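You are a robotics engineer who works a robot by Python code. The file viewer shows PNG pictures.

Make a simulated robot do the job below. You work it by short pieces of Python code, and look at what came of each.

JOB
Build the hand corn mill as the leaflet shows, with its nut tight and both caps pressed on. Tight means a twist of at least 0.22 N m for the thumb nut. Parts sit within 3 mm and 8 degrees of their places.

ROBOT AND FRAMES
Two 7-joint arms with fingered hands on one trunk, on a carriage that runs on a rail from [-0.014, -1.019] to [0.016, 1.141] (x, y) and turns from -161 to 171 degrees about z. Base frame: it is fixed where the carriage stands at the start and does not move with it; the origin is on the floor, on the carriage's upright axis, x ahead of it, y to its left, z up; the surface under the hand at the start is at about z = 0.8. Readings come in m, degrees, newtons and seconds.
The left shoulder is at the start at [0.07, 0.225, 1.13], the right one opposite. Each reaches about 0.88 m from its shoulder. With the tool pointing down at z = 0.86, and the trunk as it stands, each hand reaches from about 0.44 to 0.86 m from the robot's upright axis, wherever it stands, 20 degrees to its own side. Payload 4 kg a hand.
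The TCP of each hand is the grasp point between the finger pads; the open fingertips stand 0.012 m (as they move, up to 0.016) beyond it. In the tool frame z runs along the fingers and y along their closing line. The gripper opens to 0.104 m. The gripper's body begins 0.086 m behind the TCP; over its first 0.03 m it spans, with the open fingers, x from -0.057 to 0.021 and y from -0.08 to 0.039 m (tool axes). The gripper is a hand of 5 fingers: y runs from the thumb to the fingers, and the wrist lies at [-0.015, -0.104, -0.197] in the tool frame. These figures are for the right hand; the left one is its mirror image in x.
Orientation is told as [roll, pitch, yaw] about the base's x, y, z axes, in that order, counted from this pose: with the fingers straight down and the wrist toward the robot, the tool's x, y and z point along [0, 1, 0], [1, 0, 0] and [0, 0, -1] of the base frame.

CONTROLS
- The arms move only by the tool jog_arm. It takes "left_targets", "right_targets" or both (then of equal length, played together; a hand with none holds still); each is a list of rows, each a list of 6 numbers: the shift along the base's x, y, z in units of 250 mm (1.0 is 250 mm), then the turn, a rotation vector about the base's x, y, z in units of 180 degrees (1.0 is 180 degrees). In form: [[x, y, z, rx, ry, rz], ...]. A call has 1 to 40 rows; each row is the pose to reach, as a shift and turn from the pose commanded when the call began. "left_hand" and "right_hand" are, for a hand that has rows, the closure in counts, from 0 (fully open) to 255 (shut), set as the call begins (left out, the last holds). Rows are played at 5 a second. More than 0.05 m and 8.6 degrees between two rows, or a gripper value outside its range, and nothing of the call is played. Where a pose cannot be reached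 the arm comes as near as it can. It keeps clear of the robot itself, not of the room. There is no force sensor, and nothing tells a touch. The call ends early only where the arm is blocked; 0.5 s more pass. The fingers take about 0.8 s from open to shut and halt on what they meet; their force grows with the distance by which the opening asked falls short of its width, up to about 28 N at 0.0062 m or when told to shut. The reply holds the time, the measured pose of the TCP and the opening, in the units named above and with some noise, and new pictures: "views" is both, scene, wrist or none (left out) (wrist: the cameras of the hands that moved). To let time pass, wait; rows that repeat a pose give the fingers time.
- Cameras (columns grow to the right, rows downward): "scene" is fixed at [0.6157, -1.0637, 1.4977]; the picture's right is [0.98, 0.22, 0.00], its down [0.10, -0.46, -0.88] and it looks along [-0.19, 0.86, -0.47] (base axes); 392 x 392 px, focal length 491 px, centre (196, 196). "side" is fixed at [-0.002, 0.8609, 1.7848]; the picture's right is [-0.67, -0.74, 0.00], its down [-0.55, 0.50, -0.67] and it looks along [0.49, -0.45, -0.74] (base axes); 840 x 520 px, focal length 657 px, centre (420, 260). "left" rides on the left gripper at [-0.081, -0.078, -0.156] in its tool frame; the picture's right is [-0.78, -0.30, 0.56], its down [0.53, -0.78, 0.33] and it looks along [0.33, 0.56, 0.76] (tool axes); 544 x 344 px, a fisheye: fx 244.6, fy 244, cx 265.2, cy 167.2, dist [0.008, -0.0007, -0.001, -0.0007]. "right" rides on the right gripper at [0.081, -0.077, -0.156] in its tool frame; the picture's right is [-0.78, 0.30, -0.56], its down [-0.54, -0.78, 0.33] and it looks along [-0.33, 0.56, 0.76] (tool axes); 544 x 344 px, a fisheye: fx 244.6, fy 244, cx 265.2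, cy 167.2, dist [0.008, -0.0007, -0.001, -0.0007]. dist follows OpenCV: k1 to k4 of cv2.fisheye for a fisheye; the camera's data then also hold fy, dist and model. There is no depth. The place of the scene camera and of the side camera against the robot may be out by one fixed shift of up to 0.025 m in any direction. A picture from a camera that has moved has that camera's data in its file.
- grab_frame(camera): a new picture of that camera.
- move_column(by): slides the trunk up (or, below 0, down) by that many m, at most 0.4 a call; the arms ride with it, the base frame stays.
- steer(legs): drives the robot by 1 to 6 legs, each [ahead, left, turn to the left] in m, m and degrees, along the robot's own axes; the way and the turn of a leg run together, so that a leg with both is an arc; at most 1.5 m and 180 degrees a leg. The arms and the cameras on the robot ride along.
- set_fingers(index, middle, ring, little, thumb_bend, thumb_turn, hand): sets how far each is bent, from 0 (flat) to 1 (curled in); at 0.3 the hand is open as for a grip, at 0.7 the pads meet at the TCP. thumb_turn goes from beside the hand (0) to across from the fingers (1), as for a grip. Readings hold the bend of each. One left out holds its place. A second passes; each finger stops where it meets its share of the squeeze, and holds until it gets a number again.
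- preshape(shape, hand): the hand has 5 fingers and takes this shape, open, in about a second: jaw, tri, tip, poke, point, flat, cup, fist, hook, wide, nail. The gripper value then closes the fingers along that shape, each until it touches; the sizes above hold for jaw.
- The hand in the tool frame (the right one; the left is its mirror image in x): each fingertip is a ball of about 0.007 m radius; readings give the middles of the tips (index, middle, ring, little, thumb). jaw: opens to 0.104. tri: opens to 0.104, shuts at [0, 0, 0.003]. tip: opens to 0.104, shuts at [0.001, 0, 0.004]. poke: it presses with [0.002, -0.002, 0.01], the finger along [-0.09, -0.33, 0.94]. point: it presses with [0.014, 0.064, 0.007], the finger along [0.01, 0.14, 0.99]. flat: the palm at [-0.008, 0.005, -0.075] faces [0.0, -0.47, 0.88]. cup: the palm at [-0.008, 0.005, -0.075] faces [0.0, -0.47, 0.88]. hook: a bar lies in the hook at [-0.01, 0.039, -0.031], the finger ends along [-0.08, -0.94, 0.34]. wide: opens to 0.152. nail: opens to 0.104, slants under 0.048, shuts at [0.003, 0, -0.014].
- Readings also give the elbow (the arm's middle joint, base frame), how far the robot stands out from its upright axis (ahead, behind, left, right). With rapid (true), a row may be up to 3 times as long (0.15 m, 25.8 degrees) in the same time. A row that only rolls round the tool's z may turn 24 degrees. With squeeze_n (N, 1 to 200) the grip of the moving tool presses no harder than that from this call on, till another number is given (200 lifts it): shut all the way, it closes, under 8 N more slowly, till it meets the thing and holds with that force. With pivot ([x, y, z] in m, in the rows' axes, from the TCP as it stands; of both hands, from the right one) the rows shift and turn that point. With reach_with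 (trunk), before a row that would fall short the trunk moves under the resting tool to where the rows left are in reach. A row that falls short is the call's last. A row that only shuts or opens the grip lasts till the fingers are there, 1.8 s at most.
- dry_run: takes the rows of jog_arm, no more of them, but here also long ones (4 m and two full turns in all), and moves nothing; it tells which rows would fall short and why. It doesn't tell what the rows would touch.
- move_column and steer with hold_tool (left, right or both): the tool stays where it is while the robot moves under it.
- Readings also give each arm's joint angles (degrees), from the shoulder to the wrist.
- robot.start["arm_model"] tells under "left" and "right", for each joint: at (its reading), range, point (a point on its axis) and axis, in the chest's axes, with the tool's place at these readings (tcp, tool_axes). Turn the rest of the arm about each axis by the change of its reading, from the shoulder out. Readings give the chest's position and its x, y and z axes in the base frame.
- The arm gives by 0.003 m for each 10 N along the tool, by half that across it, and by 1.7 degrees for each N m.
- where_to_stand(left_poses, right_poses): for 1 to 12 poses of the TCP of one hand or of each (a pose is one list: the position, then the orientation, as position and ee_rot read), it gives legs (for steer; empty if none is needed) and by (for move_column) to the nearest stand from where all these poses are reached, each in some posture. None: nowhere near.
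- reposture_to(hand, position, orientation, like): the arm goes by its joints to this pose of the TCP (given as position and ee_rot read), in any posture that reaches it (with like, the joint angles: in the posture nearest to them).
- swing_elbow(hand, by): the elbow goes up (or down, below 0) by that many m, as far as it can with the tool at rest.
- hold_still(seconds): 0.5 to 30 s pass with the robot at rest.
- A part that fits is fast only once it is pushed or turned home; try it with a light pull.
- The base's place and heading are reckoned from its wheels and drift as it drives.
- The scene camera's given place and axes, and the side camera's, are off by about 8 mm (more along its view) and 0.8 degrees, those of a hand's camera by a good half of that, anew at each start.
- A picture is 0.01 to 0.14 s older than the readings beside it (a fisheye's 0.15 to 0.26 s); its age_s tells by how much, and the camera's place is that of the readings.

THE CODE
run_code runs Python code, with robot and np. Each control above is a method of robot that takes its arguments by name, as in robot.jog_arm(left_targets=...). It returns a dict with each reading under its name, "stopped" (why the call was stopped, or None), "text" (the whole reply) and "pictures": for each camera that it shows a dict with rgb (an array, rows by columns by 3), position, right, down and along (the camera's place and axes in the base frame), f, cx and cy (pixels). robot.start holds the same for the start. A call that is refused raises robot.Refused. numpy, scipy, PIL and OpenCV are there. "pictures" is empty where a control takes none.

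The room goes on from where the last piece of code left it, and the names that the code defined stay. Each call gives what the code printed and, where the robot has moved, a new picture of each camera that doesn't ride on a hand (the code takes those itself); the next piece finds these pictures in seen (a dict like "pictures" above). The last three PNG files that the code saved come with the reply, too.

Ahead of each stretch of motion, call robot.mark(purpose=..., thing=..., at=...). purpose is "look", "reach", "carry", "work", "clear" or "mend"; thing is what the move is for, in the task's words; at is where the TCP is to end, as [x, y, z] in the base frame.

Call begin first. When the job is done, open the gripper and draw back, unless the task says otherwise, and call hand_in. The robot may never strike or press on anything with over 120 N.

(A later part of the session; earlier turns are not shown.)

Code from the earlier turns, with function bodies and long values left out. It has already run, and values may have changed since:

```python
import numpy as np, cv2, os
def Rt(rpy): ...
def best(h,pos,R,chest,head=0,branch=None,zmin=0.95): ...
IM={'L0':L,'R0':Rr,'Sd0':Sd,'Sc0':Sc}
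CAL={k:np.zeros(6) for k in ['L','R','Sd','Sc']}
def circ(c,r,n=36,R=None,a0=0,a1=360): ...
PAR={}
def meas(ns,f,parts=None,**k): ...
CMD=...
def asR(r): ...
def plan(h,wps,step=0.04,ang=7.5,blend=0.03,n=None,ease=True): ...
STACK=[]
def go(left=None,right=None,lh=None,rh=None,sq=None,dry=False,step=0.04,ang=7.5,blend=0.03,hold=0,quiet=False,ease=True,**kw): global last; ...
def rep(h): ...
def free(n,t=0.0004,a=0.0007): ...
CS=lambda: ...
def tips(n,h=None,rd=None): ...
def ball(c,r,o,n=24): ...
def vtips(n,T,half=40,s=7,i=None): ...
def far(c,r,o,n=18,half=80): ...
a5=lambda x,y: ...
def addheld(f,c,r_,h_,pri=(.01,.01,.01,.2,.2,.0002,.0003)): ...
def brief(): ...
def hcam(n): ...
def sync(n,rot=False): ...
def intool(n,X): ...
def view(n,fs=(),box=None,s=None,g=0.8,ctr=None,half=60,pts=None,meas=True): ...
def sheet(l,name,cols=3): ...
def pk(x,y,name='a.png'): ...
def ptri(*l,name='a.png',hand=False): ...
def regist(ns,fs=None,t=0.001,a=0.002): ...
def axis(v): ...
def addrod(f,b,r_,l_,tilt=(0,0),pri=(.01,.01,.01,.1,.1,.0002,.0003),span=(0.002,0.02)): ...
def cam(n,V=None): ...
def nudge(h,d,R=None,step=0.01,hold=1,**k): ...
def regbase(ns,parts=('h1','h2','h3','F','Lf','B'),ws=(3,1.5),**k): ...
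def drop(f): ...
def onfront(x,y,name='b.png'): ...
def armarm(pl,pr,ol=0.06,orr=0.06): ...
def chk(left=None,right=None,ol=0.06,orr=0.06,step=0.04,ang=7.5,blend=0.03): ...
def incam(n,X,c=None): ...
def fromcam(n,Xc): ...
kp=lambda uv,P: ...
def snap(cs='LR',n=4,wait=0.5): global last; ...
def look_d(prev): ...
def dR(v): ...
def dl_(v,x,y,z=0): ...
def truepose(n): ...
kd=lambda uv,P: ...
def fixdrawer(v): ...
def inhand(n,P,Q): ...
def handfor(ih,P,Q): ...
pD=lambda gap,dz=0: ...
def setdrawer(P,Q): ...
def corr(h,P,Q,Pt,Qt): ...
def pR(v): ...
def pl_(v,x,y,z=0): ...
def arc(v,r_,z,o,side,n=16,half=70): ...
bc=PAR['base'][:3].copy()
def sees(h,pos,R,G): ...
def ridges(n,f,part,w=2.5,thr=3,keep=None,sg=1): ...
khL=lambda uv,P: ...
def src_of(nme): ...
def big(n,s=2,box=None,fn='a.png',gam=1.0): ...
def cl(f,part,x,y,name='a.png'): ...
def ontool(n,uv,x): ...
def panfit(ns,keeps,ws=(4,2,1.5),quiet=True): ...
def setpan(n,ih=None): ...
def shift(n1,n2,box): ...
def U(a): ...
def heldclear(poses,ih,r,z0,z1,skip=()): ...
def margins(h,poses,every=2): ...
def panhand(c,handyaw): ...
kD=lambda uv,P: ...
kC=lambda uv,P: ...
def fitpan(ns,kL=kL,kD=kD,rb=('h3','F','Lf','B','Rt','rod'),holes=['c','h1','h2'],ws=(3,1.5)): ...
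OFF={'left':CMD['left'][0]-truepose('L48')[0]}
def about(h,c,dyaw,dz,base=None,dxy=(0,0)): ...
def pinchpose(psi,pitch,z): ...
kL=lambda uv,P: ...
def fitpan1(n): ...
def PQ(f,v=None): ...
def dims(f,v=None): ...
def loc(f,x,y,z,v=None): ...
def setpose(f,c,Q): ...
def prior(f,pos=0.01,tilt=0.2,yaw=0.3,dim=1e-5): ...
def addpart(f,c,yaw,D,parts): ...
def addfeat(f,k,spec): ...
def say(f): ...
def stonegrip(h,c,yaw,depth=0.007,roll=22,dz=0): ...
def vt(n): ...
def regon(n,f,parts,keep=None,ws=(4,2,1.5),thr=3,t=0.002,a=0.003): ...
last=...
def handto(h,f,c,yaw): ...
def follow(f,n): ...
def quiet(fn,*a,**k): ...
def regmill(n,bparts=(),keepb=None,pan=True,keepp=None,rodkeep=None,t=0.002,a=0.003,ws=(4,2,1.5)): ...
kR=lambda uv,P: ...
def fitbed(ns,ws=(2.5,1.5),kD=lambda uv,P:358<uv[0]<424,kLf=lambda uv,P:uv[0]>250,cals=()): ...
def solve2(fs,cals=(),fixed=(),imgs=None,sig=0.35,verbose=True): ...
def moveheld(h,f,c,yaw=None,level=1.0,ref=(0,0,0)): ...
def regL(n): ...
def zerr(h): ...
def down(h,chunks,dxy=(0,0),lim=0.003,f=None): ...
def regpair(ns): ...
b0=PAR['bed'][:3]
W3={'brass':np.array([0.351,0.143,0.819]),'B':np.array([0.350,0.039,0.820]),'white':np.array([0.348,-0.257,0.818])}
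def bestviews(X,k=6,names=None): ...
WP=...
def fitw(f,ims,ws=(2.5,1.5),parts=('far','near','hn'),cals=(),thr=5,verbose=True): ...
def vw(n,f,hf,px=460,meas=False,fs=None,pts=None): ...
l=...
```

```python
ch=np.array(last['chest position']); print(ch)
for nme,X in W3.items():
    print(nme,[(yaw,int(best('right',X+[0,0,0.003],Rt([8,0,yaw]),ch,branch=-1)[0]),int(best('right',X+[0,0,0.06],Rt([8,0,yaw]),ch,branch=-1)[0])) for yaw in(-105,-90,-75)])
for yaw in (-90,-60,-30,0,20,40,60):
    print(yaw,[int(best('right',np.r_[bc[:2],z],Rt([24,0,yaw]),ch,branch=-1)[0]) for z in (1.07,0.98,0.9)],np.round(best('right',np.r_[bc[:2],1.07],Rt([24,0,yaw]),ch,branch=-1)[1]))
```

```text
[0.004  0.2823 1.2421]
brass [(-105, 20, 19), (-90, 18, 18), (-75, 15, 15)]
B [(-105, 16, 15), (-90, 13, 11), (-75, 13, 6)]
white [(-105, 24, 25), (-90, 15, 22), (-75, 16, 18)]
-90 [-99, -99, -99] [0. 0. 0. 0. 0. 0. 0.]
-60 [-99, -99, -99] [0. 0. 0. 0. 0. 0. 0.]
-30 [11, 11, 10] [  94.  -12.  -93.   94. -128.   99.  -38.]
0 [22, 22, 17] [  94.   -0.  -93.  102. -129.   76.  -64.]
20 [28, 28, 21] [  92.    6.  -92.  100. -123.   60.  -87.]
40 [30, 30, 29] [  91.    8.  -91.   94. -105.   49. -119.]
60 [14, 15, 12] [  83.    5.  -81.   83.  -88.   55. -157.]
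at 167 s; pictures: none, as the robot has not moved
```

```python
STACK[:]=[(0.071,0.8895),(0.015,0.9005)]
robot.mark(purpose='clear',thing='bed stone',at=[0.50,0.36,0.97])
p0=CMD['right'][0]
go(right=[(p0+[0,0,0.002],None)],rh=3,hold=0)
print(last['right_fingertips'])
uo=U(37.7-90)
wr=[(p0+[0,0,0.03],None),(p0+uo*0.05+[0,0,0.06],None),(np.array([0.50,0.33,0.97]),[16,0,5]),(np.array([0.44,0.22,0.95]),[10,0,-45])]
pl=plan('right',wr,blend=0.02); print(margins('right',pl)); chk(right=wr,blend=0.02,ol=0.017)
```

```text
t 168.7 right pos [0.4759, 0.4857, 0.8868] err mm [0.6 1.5 0.4] rot [23.1, -0.4, 37.7] open 0.0961 q [75.9, 5.5, -104.4, 86.9, -127.9, 35.1, -109.6]
[[0.0078, 0.0561, 0.0039], [-0.0088, 0.0552, 0.0044], [-0.0246, -0.0036, -0.0652], [-0.0373, -0.0052, -0.07], [-0.0015, -0.0601, 0.0003]]
[30, 37, 31, 28, 24, 21, 19, 19, 19]
right 15 rows {'rod': (0.018, 0, 11), 'base': (0.024, 0, 18), 'stack0': (-0.001, 0, 18), 'stack1': (0.037, 0, 14)}
arm-arm (np.float64(0.132), 0)
every row is in reach
right
at 169 s; pictures: scene, side
```

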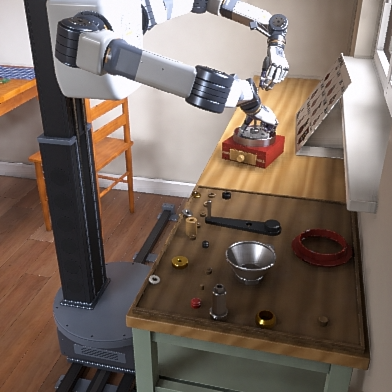

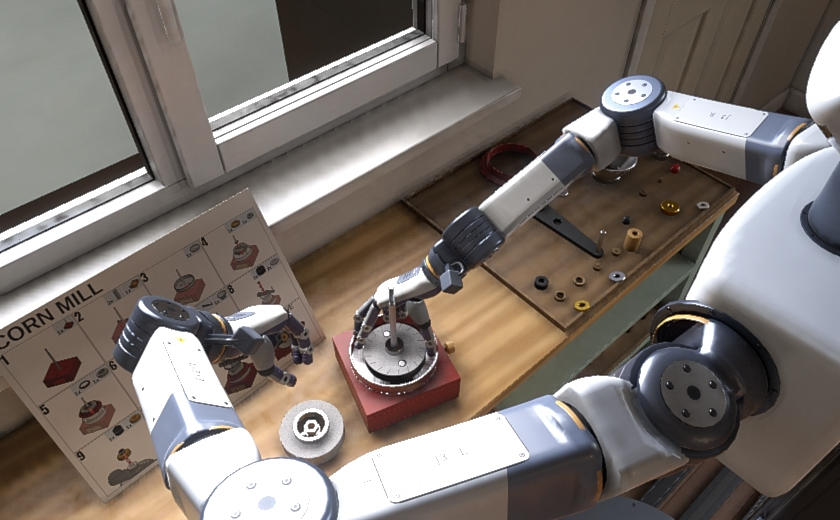

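```python
go(right=[(p0+U(37.7)*0.001+[0,0,0.004],None),(p0+U(37.7)*0.001+[0,0,0.03],None)],rh=0,step=0.006,blend=0)
print(last['right_fingertips'])
ns=snap('LD',wait=0); CAL[ns[0]]=CAL['L61']+np.r_[np.array(IM['L61']['position'])-IM[ns[0]]['position'],0,0,0]
drop('bed'); PAR['bed'][:6]=[bc[0],bc[1],0.8891,0,0,np.radians(162)]
sheet([view(ns[1],['bed'],ctr=b0,half=52,s=8),view(ns[0],['bed'],box=(225,50,385,200),s=5)],'a.png',2)
```

```text
t 171.7 right pos [0.4754, 0.4856, 0.9146] err mm [-0.7  0.7  0.2] rot [23.3, -0.2, 37.8] open 0.1029 q [78.8, 6.0, -103.2, 89.0, -124.8, 37.0, -110.1]
[[0.0078, 0.0574, 0.0031], [-0.0092, 0.0596, 0.0038], [-0.0253, -0.0073, -0.0556], [-0.037, -0.0086, -0.0615], [-0.0002, -0.0603, 0.0021]]
L65 tcp from cam [0.4776 0.6559 0.999 ] [-22.21  -0.43 -60.31] minus cmd mm [ 1.2 -1.6 -1. ]
at 172 s; pictures: scene, side, a.png
```

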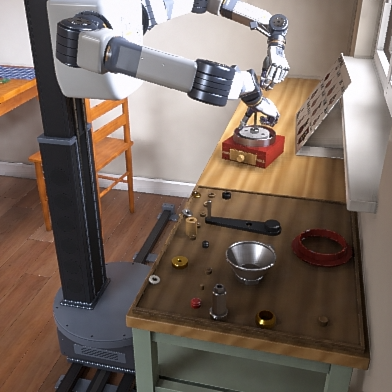

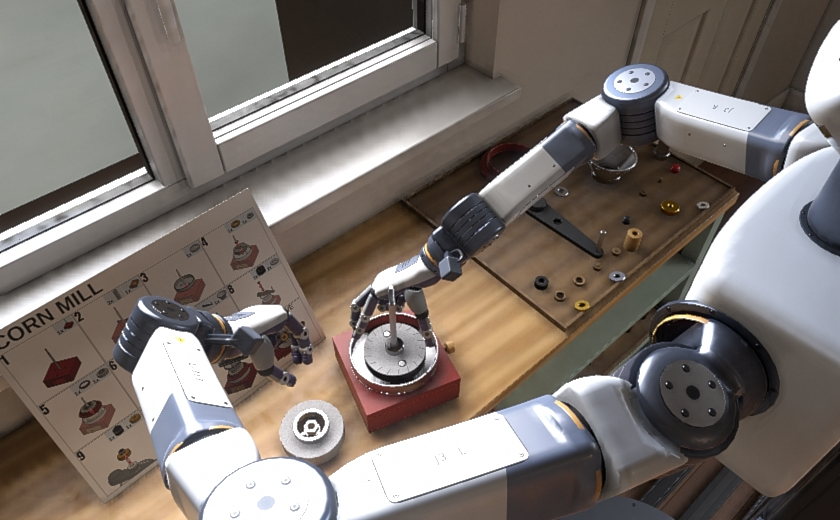

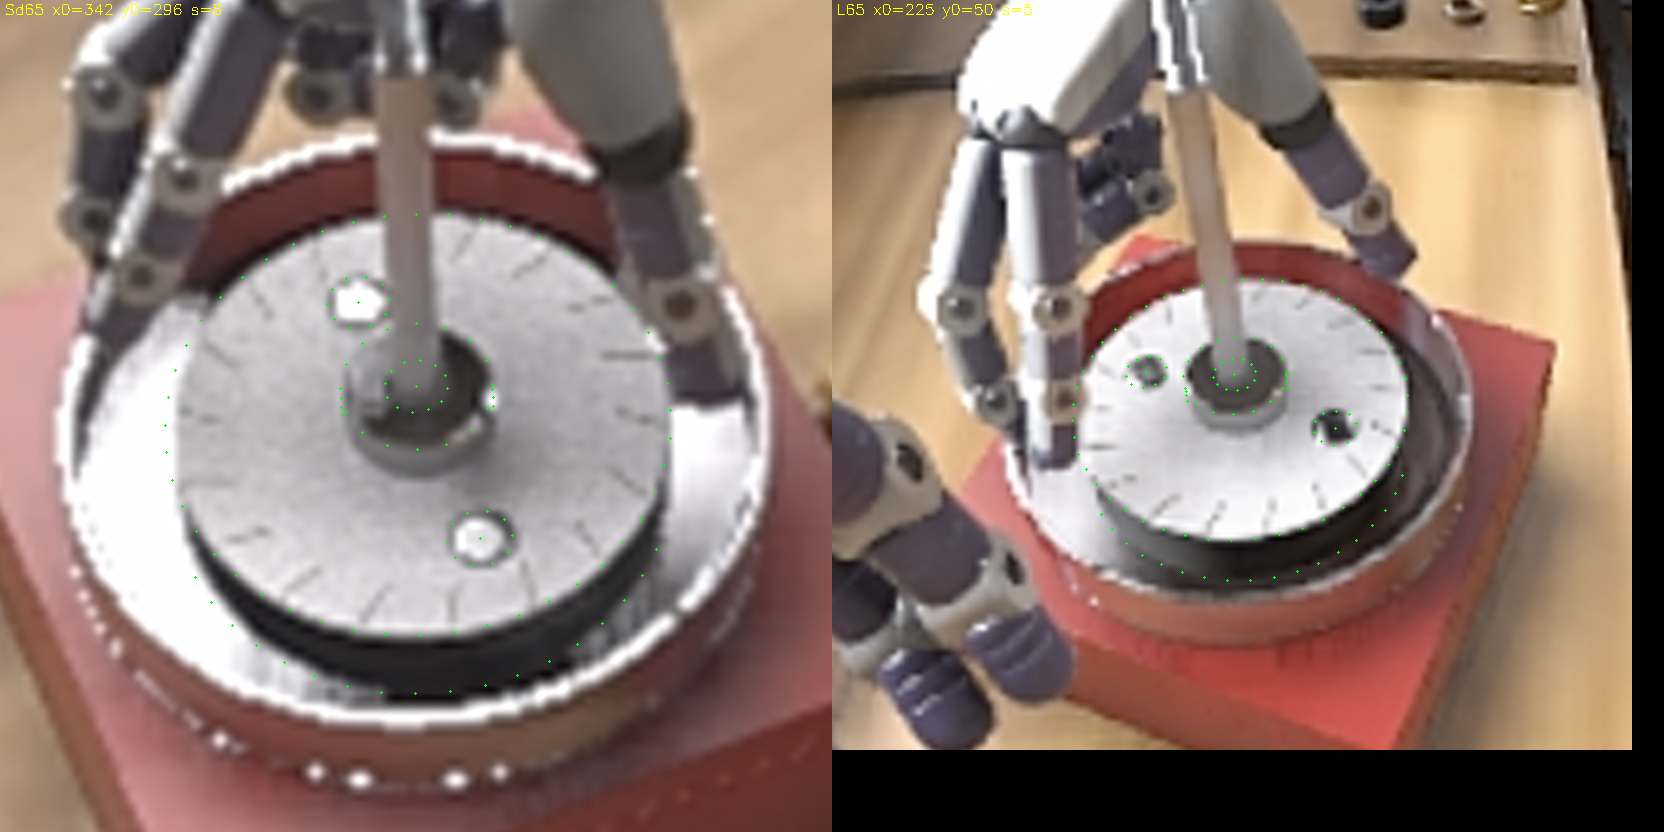

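```python
def pinchat(h,X,rp,zt=0.0035):
    R=asR(rp); return np.array(X)-R@np.array([0,0,zt])+OFF[h],R
OFF['right']=np.array([0.0005,-0.002,-0.0003])
Xw=loc('bw',0,0,-0.002); gW=pinchat('right',Xw,[8,0,-90]); print(Xw,gW[0])
wr=[(p0+uo*0.05+[0,0,0.055],None),(np.array([0.49,0.31,0.96]),[16,0,0]),(np.array([0.40,0.18,0.93]),[10,0,-60]),(gW[0]+[0,0,0.07],gW[1])]
pl=plan('right',wr,blend=0.03); print(margins('right',pl)); chk(right=wr,blend=0.03,ol=0.017)
robot.mark(purpose='reach',thing='brass washer',at=[float(x) for x in gW[0]])
go(right=wr,blend=0.03)
last=robot.preshape(shape='tip',hand='right')
go(right=[(gW[0]+[0,0,0.022],None)],rh=155,step=0.02)
ns=snap('RDC'); print(last['right_fingertips'],last['right_opening'])
sheet([vw(ns[0],'bw',60,840,pts=tips(ns[0])),vw(ns[1],'bw',30,840),vw(ns[2],'bw',21,840)],'a.png',2)
```

```text
[0.3512 0.1459 0.8192] [0.3512 0.1439 0.8223]
[32, 35, 26, 25, 20, 17, 15, 15, 16, 17, 17]
right 20 rows {'rod': (0.033, 0, 12), 'stack0': (0.017, 0, 18)}
arm-arm (np.float64(0.139), 0)
every row is in reach
right 
t 176.3 right pos [0.351, 0.1446, 0.8914] err mm [-0.2  0.7 -0.9] rot [8.4, 0.0, -89.7] open 0.1029 q [87.0, 17.7, -119.4, 125.4, -103.8, 104.7, 24.9]
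t 179.1 right pos [0.352, 0.1443, 0.8469] err mm [0.8 0.4 2.6] rot [8.4, 0.0, -89.7] open 0.0394 q [84.8, 14.5, -126.1, 120.6, -107.7, 98.6, 25.6]
R66 tcp from cam [0.3505 0.1441 0.8441] [  8.42  -0.02 -89.65] minus cmd mm [-0.6  0.2 -0.2]
[[0.0, 0.0274, 0.0042], [-0.0096, -0.003, -0.0467], [-0.0255, -0.0068, -0.0549], [-0.0364, -0.0082, -0.0626], [-0.0006, -0.0278, 0.003]] 0.0399
at 180 s; pictures: scene, side, a.png
```

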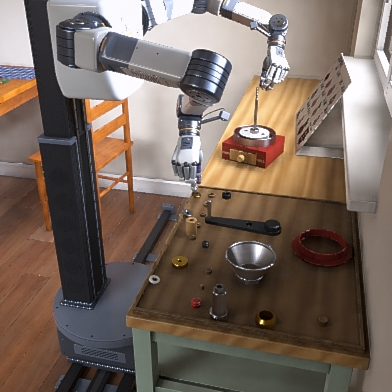

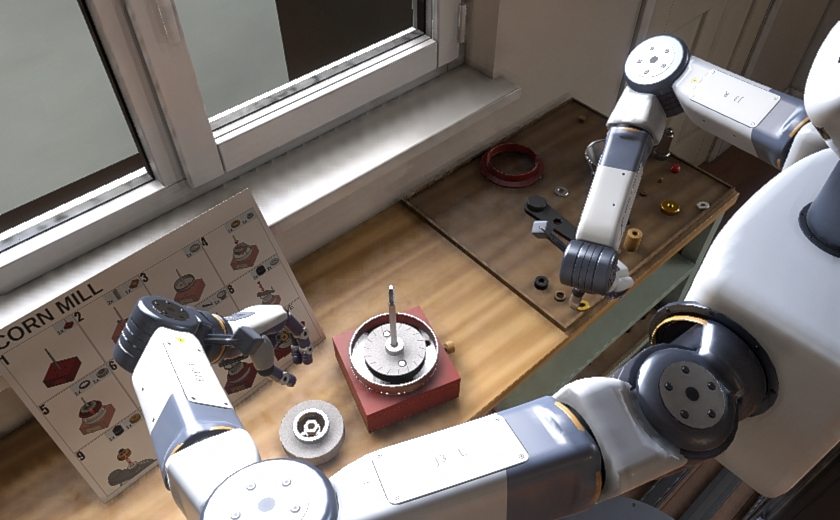

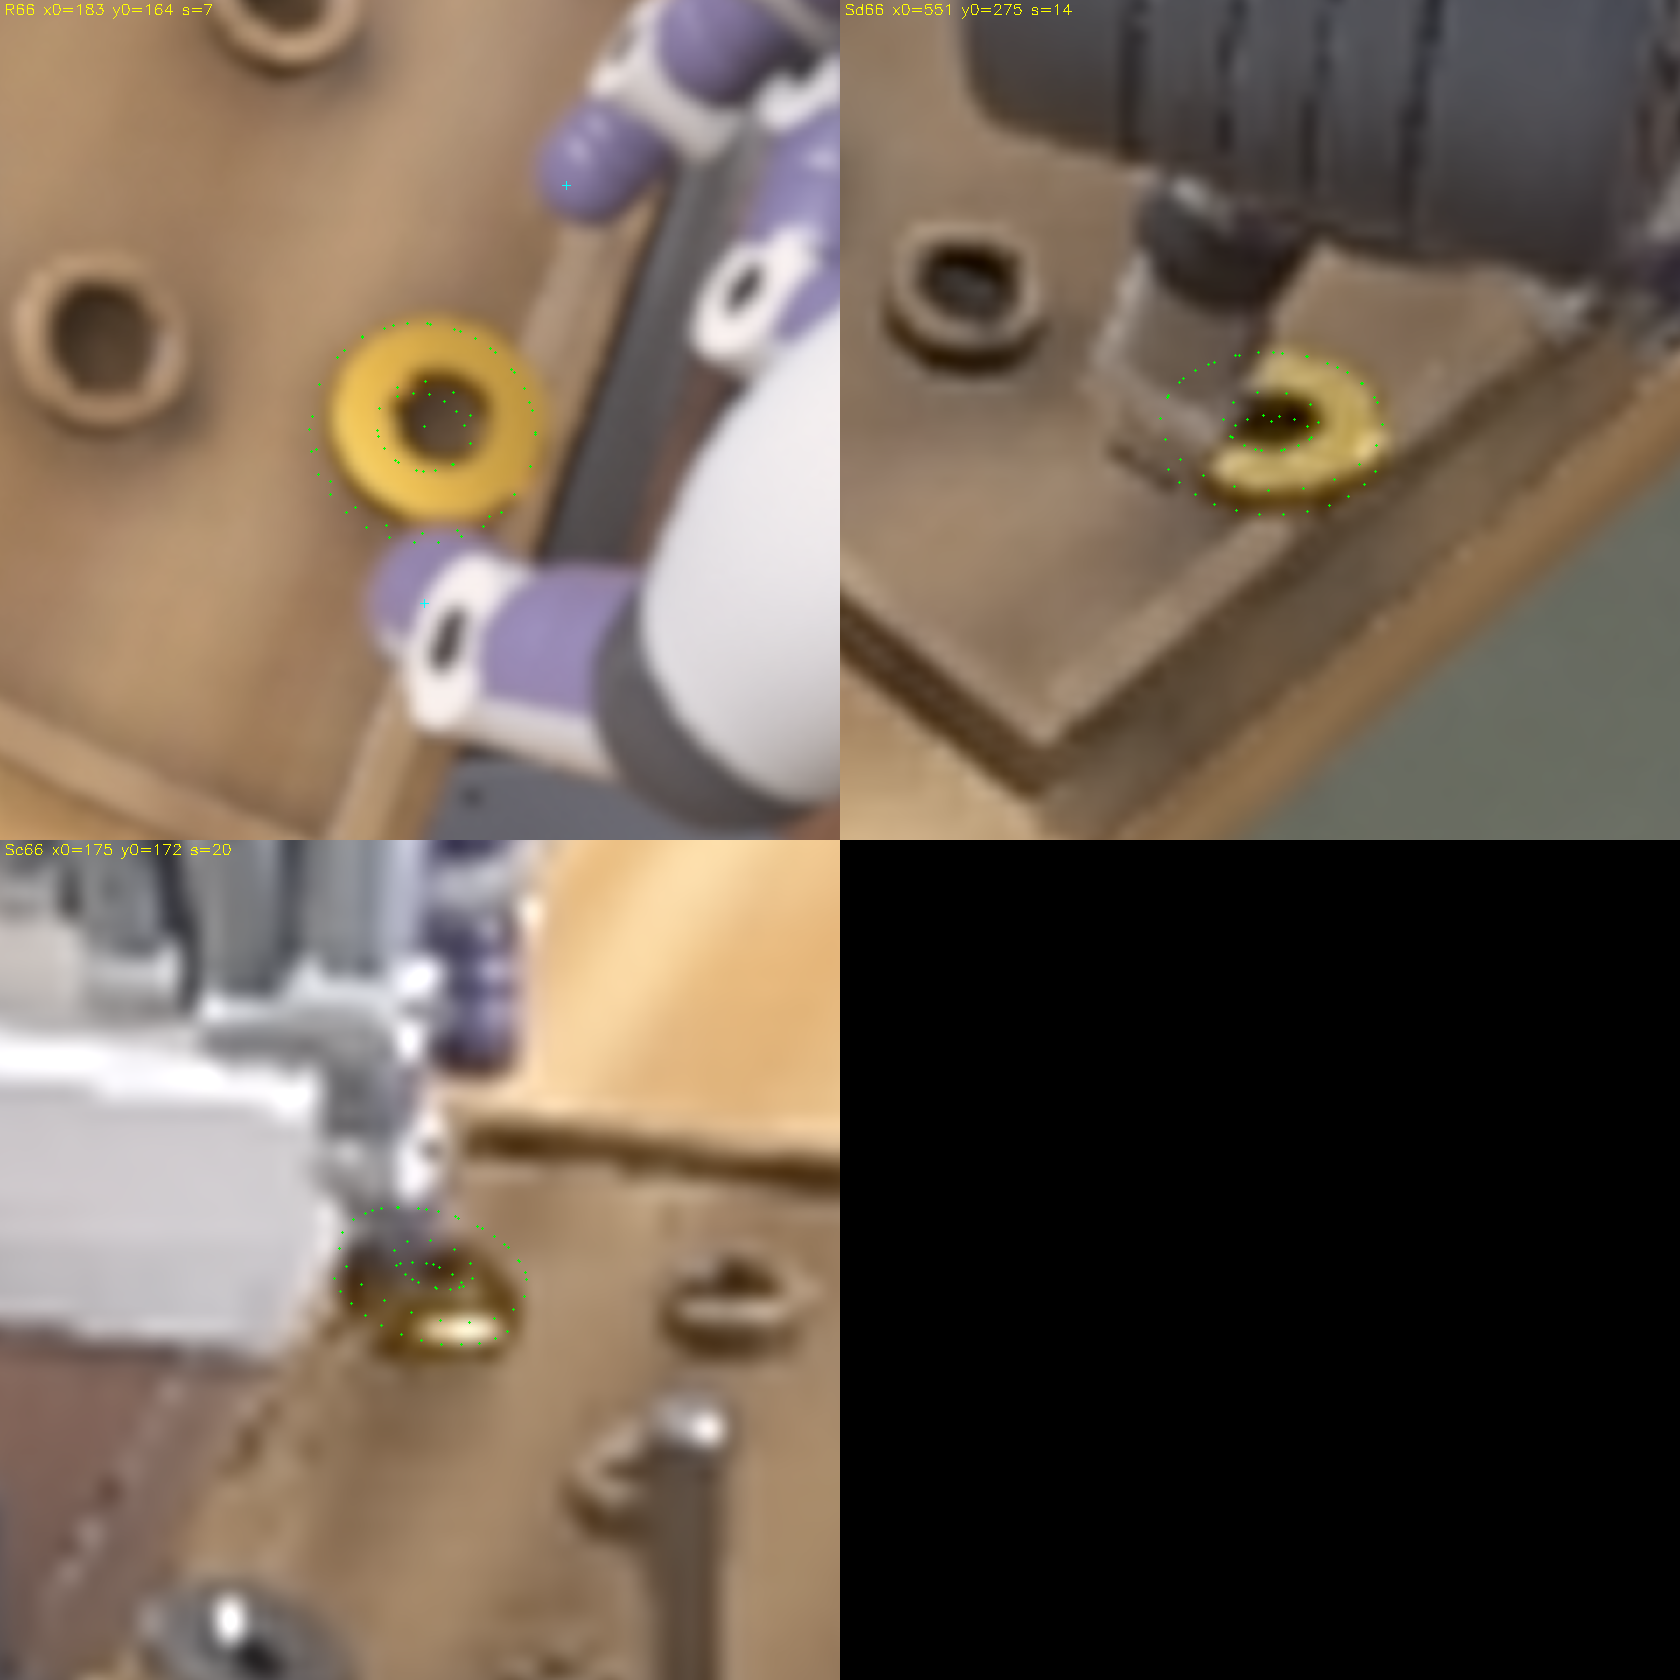

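```python
drop('bw'); PAR['bw'][:3]=[0.3522,0.1445,0.8189]; PAR['bw'][8]=0.0035; prior('bw',[0.003,0.003,0.0006],0.05,1e-5,[0.0005,0.001,0.0002])
free('R66',0.0015,0.003)
for w in (3,1.5):
    meas(['R66'],'bw',['top','hole'],w=w,thr=4,keep=lambda uv,P:uv[1]<236); meas(['Sd53'],'bw',['far','near'],w=1.5); meas(['Sc53'],'bw',['far','near'],w=1.2,thr=3)
    solve2(['bw'],['R66'],verbose=w<2)
say('bw')
def reltips(n,X,h='right',idx=(0,4)):
    p,R=truepose(n); T_=p+np.array(IM[n]['read'][h+'_fingertips'])@R.T; print('tips rel mm',np.round((T_[list(idx)]-X)*1000,1),'cmd-true',np.round((IM[n]['cmd'][0]-p)*1000,1)); return T_
Xw=loc('bw',0,0,-0.00175); T_=reltips('R66',Xw)
sheet([vw('R66','bw',45,840,pts=T_,meas=True),vw('Sd53','bw',14,840,meas=True),vw('Sc53','bw',10,840,meas=True),vw('Sc66','bw',21,840,pts=T_)],'a.png',2)
```

```text
calR66 [ 1.5 -0.7 -1.3  0.3 -1.5  0.4] +- [0.7 0.8 1.3 2.8 2.8 3. ]
bw [352.1 143.3 820.1  59.5 332.6  -0. ] +- [ 0.2  0.3  0.3 19.9 20.9  0. ]
{('R66', 'bw'): (26, 0.13), ('Sd53', 'bw'): (24, 0.22), ('Sc53', 'bw'): (23, 0.48)}
bw c [0.3521 0.1433 0.8201] from rod mm [-122.1 -345.1] axis deg [18.7 -3.3] yaw -0.0 {'r': np.float64(13.2), 'ri': np.float64(6.3), 'h': np.float64(3.2)}
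tips rel mm [[  1.6 -27.3  20.1]
 [  0.4  27.9  21.2]] cmd-true [-1.1  0.5  1.6]
at 180 s; pictures: a.png
```

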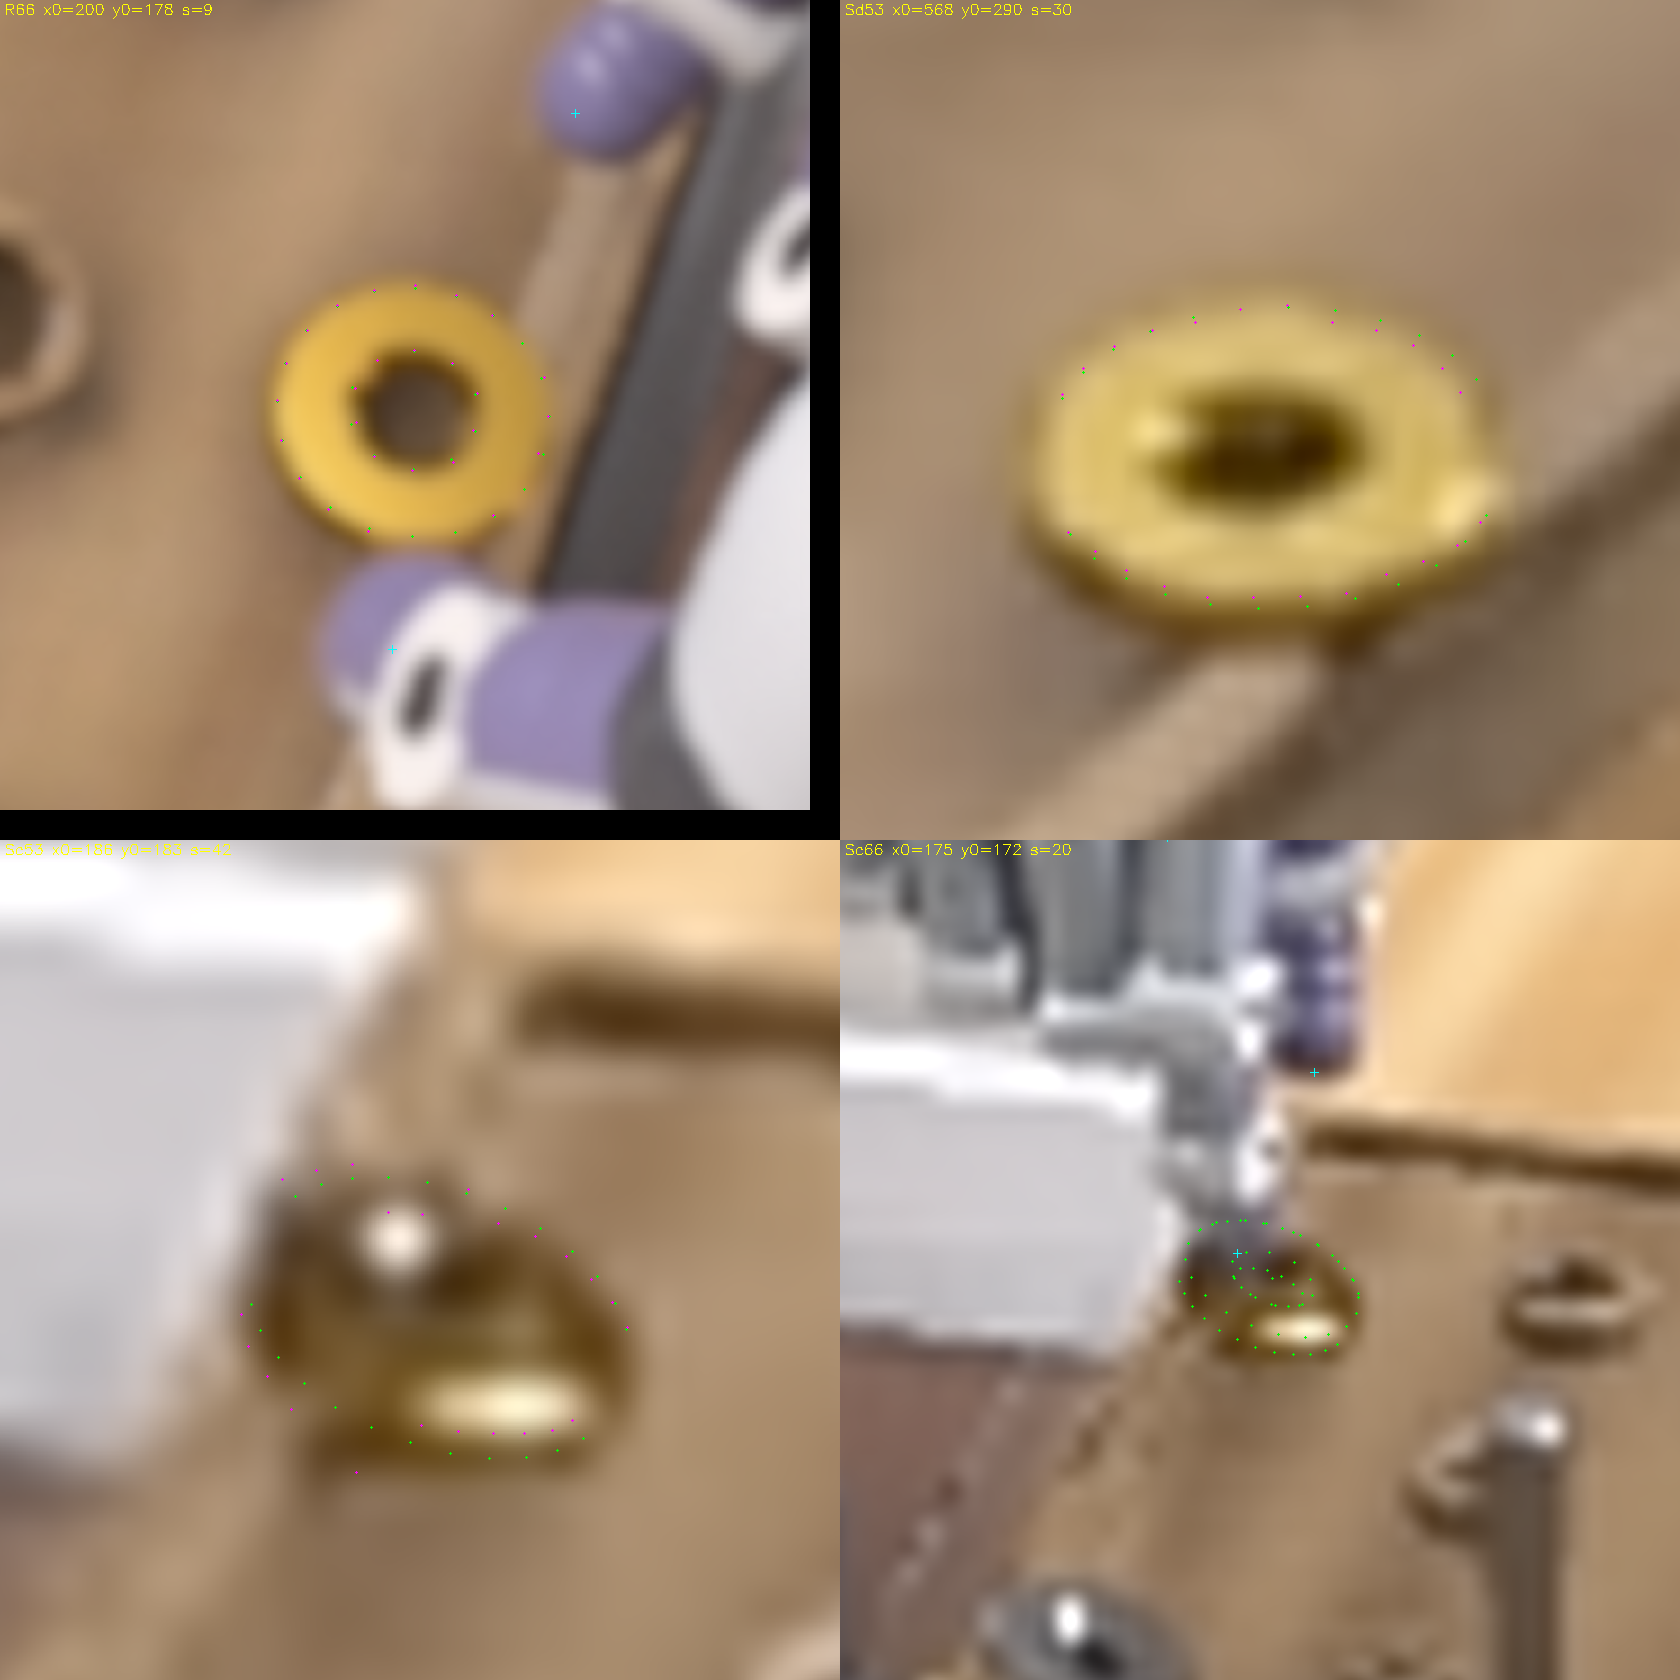

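```python
nudge('right',[-0.0007,-0.0003,-0.0205],step=0.006,hold=0)
ns=snap('R'); 
CAL[ns[0]]=CAL['R66'].copy(); regon(ns[0],'bw',['top','hole'],keep=lambda uv,P:uv[1]<226,ws=(3,1.5),thr=4); T_=reltips(ns[0],Xw)
sheet([vw(ns[0],'bw',45,840,pts=T_,meas=True)],'a.png',2)
```

```text
t 180.8 right pos [0.3499, 0.1451, 0.8249] err mm [-0.6  1.5  1.1] rot [8.4, 0.0, -89.7] open 0.0399 q [82.5, 13.7, -127.6, 118.2, -109.8, 97.3, 25.6]
R67 tcp from cam [0.3504 0.1447 0.8263] [  8.33  -0.06 -89.75] minus cmd mm [-0.   1.   2.4]
reg R67 [ 0.4 -1.1 -4.2  0.9 -0.7 -0. ] cmd-true [-0.5 -0.1  1.9] [  8.37  -0.01 -89.75]
tips rel mm [[  0.2 -27.   -0.7]
 [ -0.9  28.2   0.4]] cmd-true [-0.5 -0.1  1.9]
at 181 s; pictures: scene, side, a.png
```

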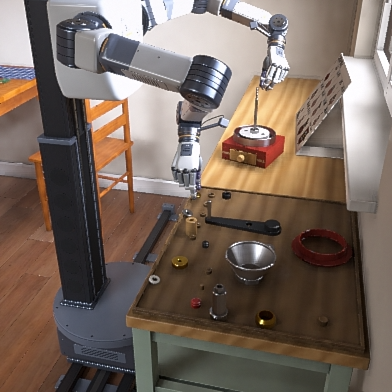

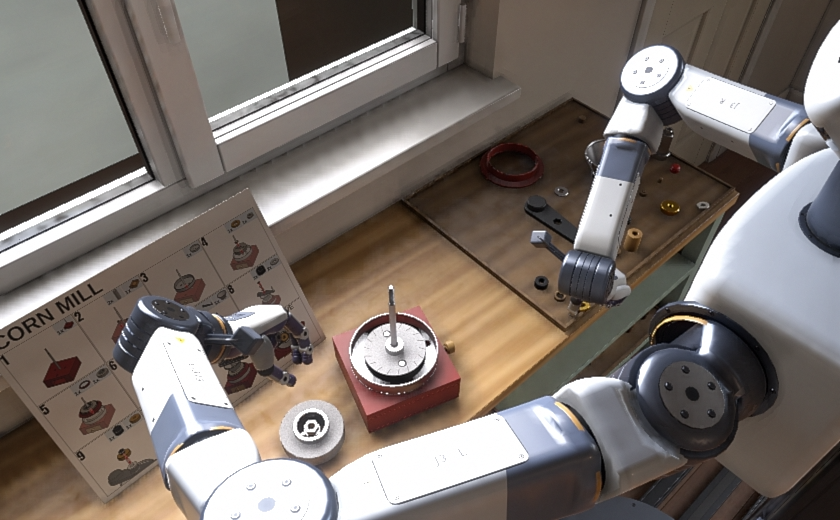

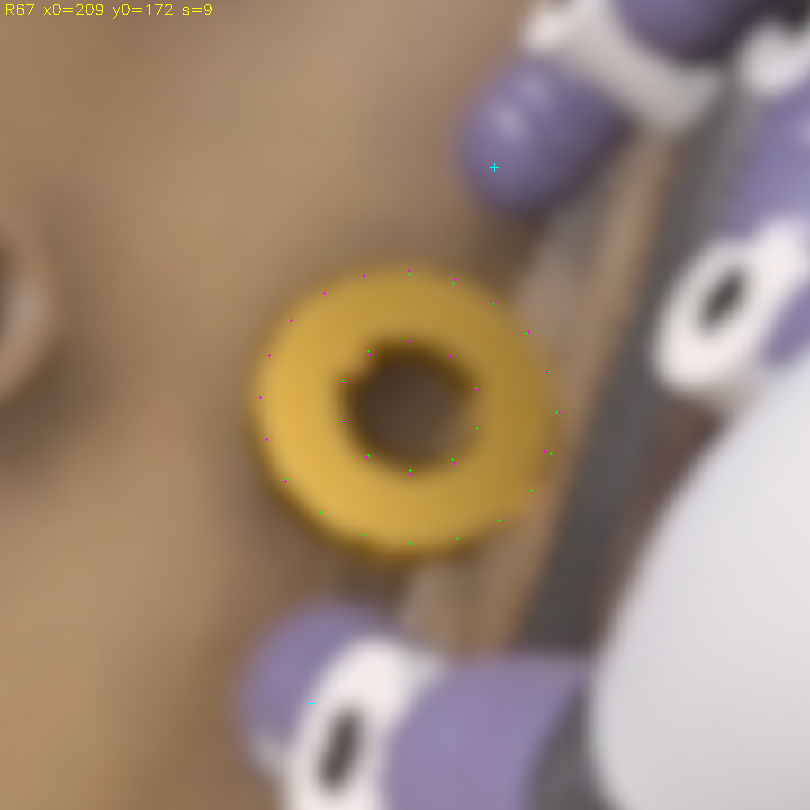

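```python
go(right=[(CMD['right'][0]+[0,0,-0.001],None)],rh=255,sq=8,hold=2)
print(last['right_fingertips'])
robot.mark(purpose='carry',thing='brass washer',at=[float(bc[0]),float(bc[1]),0.908])
nudge('right',[0.002,0,0.022],step=0.007,hold=0)
ns=snap('RDC'); print(last['right_fingertips'],last['right_opening'])
CAL[ns[0]]=np.r_[CMD['right'][0]-np.array([-0.0007,0.0002,0.0017])-truepose(ns[0])[0],0,0,0]
PAR['bw'][:3]+=[0.002,0,0.022]; drop('bw')
sheet([vw(ns[0],'bw',45,840),vw(ns[1],'bw',30,840),vw(ns[2],'bw',21,840)],'a.png',2)
```

```text
t 182.4 right pos [0.3504, 0.146, 0.8233] err mm [-0.1  2.4  0.5] rot [8.4, 0.0, -89.7] open 0.0211 q [82.4, 13.6, -127.7, 118.1, -109.9, 97.3, 25.6]
[[-0.0001, 0.0195, 0.0036], [-0.0096, -0.003, -0.0467], [-0.0255, -0.0068, -0.0549], [-0.0364, -0.0082, -0.0626], [0.0002, -0.0179, 0.0035]]
t 183.9 right pos [0.3516, 0.1461, 0.8459] err mm [-0.9  2.5  1.1] rot [8.4, 0.0, -89.7] open 0.0126 q [84.9, 14.5, -125.8, 120.4, -107.5, 98.7, 25.3]
R68 tcp from cam [0.3519 0.1454 0.8461] [  8.38  -0.07 -89.7 ] minus cmd mm [-0.6  1.8  1.3]
[[0.0023, 0.0062, 0.004], [-0.0096, -0.003, -0.0467], [-0.0255, -0.0068, -0.0549], [-0.0364, -0.0082, -0.0626], [-0.0007, -0.0071, 0.0024]] 0.0002
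at 184 s; pictures: scene, side, a.png
```

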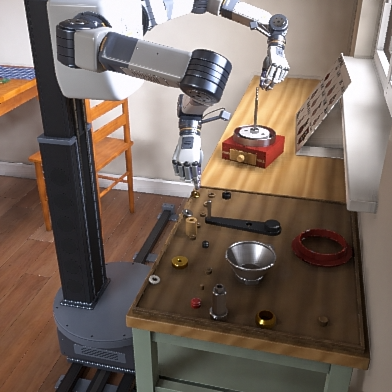

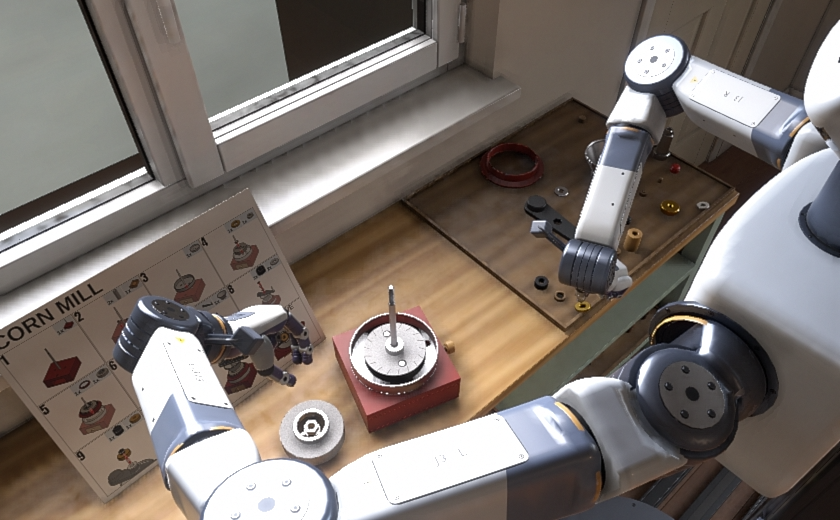

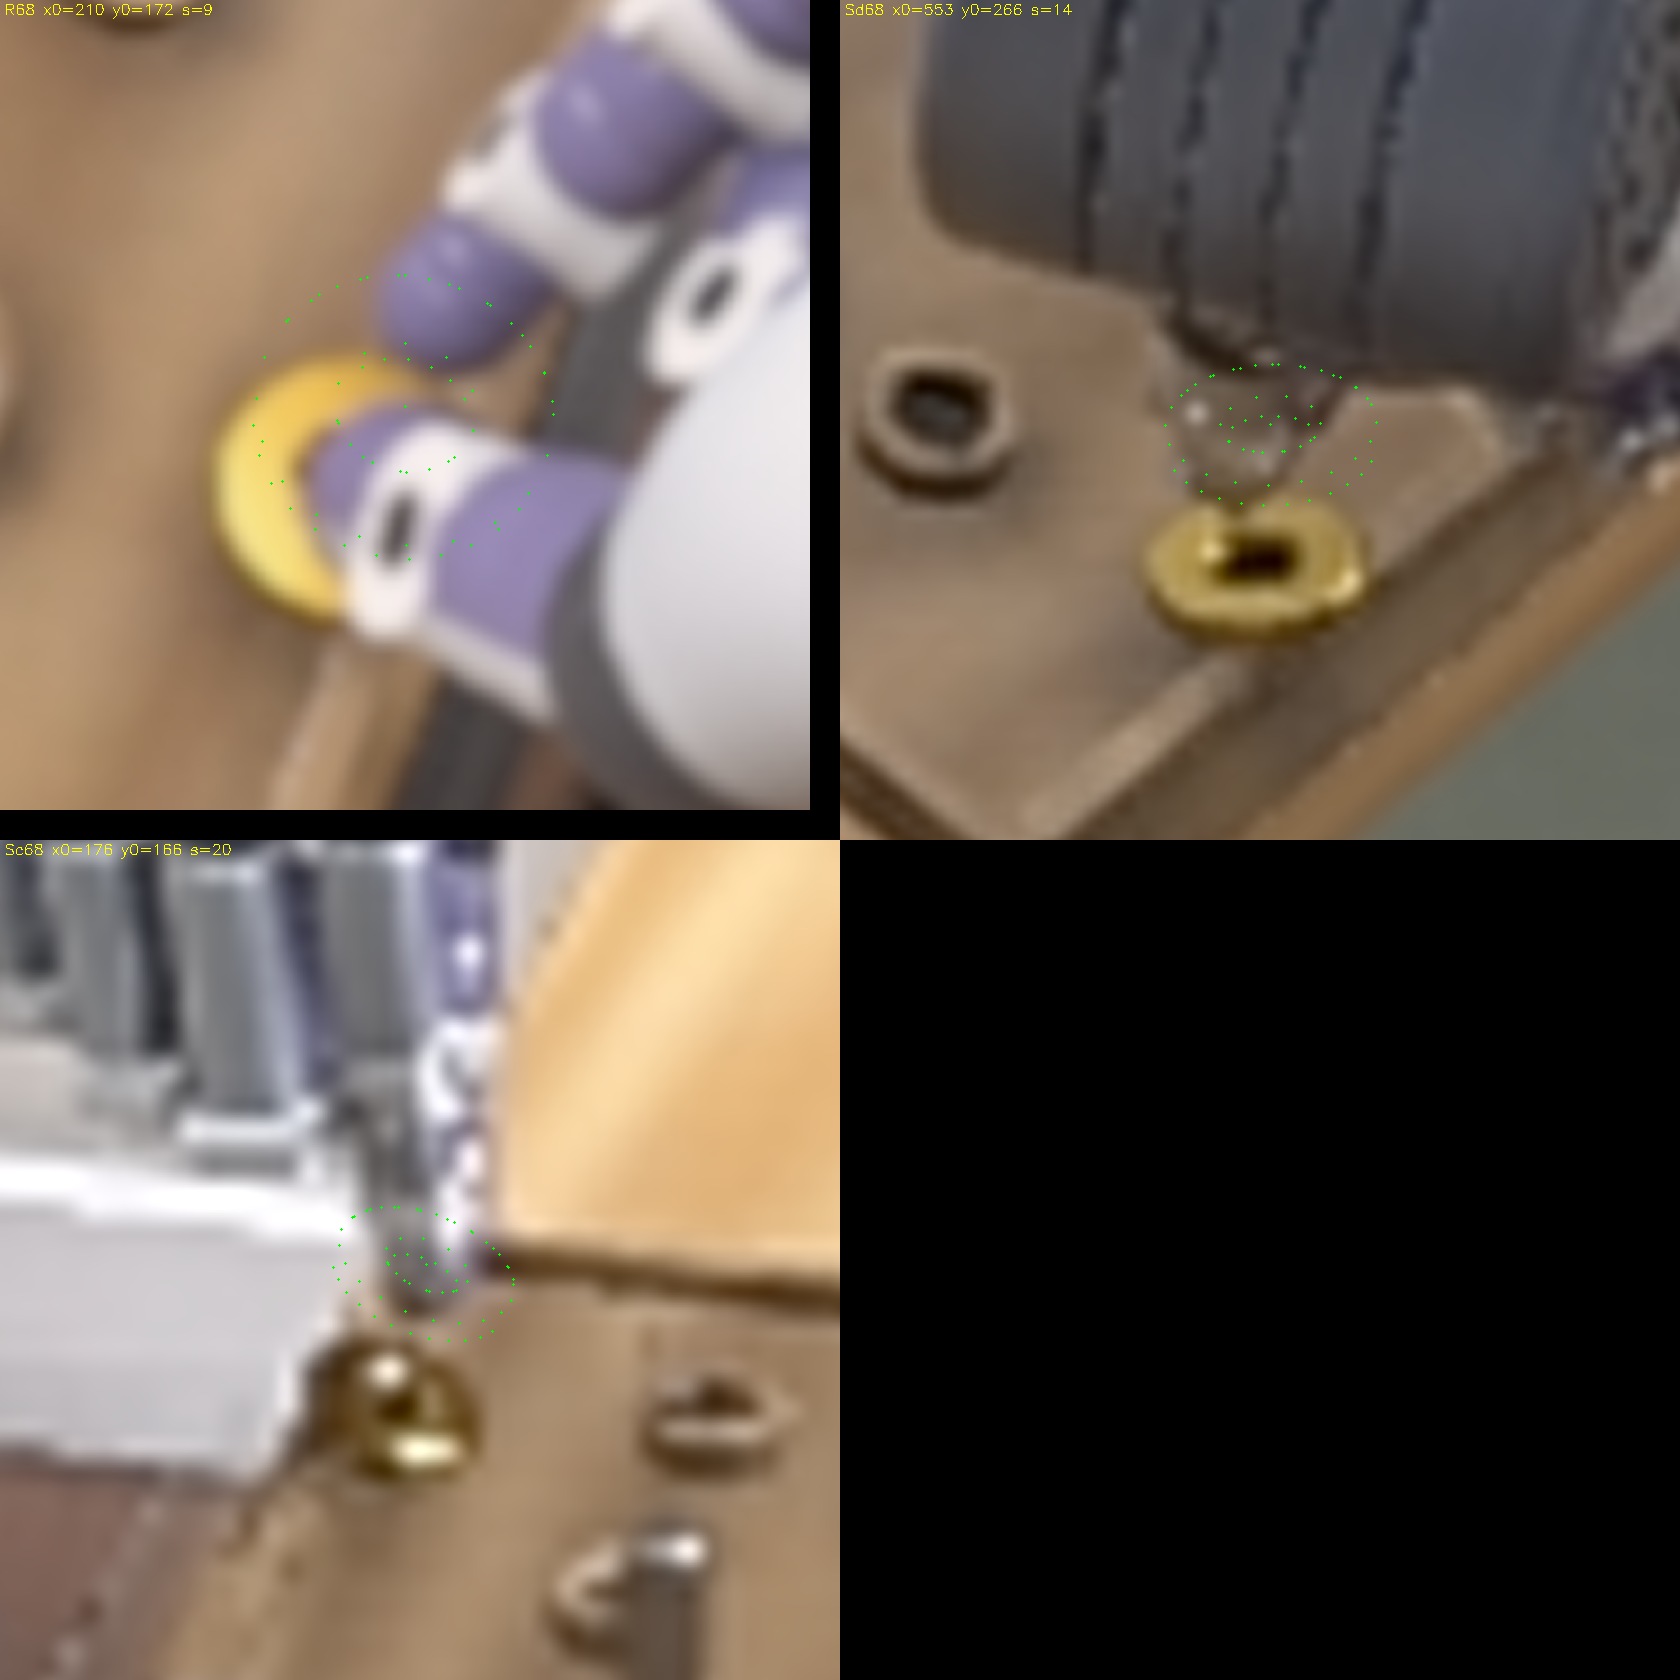

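```python
def tipv(n,idx,half=16,s=14,dz=0):
    h={'L':'left','R':'right'}[n[0]]; p,R=truepose(n); X=p+(np.array(IM[n]['read'][h+'_fingertips'][idx])+[0,0,dz])@R.T
    o=cam(n)['position']; w_=(o-X)/np.linalg.norm(o-X); a=np.cross(w_,[0,0,1.]); a/=np.linalg.norm(a); Q=np.c_[a,np.cross(w_,a),w_]
    return view(n,[],ctr=X,half=half,s=s,pts=np.vstack([X,circ(X,0.0065,16,Q)[0]]))
l=[tipv('L54',0),tipv('L54',1),tipv('L54',4),tipv('L20',0),tipv('R66',0),tipv('R66',4),tipv('R68',0),tipv('R53',0)]
l+=[tipv('L54',0,dz=-0.004),tipv('L54',1,dz=-0.004),tipv('L54',4,dz=-0.004),tipv('L20',0,dz=-0.004),tipv('R66',0,dz=-0.004),tipv('R66',4,dz=-0.004),tipv('R68',0,dz=-0.004),tipv('R53',0,dz=-0.004)]
sheet(l,'a.png',4); print({k:np.round(CAL[k]*1000,1) for k in CAL if not k[1:].isdigit()})
```

```text
{'L': array([ 2.2,  4.9, -2.9, -0.7,  2.3, -1.1]), 'R': array([ 4.1, -4.3, -0.5, -0.5, 13.4, -7.1]), 'Sd': array([-2.9,  9.9, 16.7,  1.3, -0.6,  1.5]), 'Sc': array([ 6.1, 10.1, -7.1, -5.2,  1.6, -4.3]), 'stand0': array([ 0.5,  1.2, -2.4]), 'stand1': array([-0.6, -0.8, -2.6]), 'IL': array([   3.1,  127.9, -388.5]), 'IR': array([ -4.2, 316.1, 493.1])}
at 184 s; pictures: a.png
```

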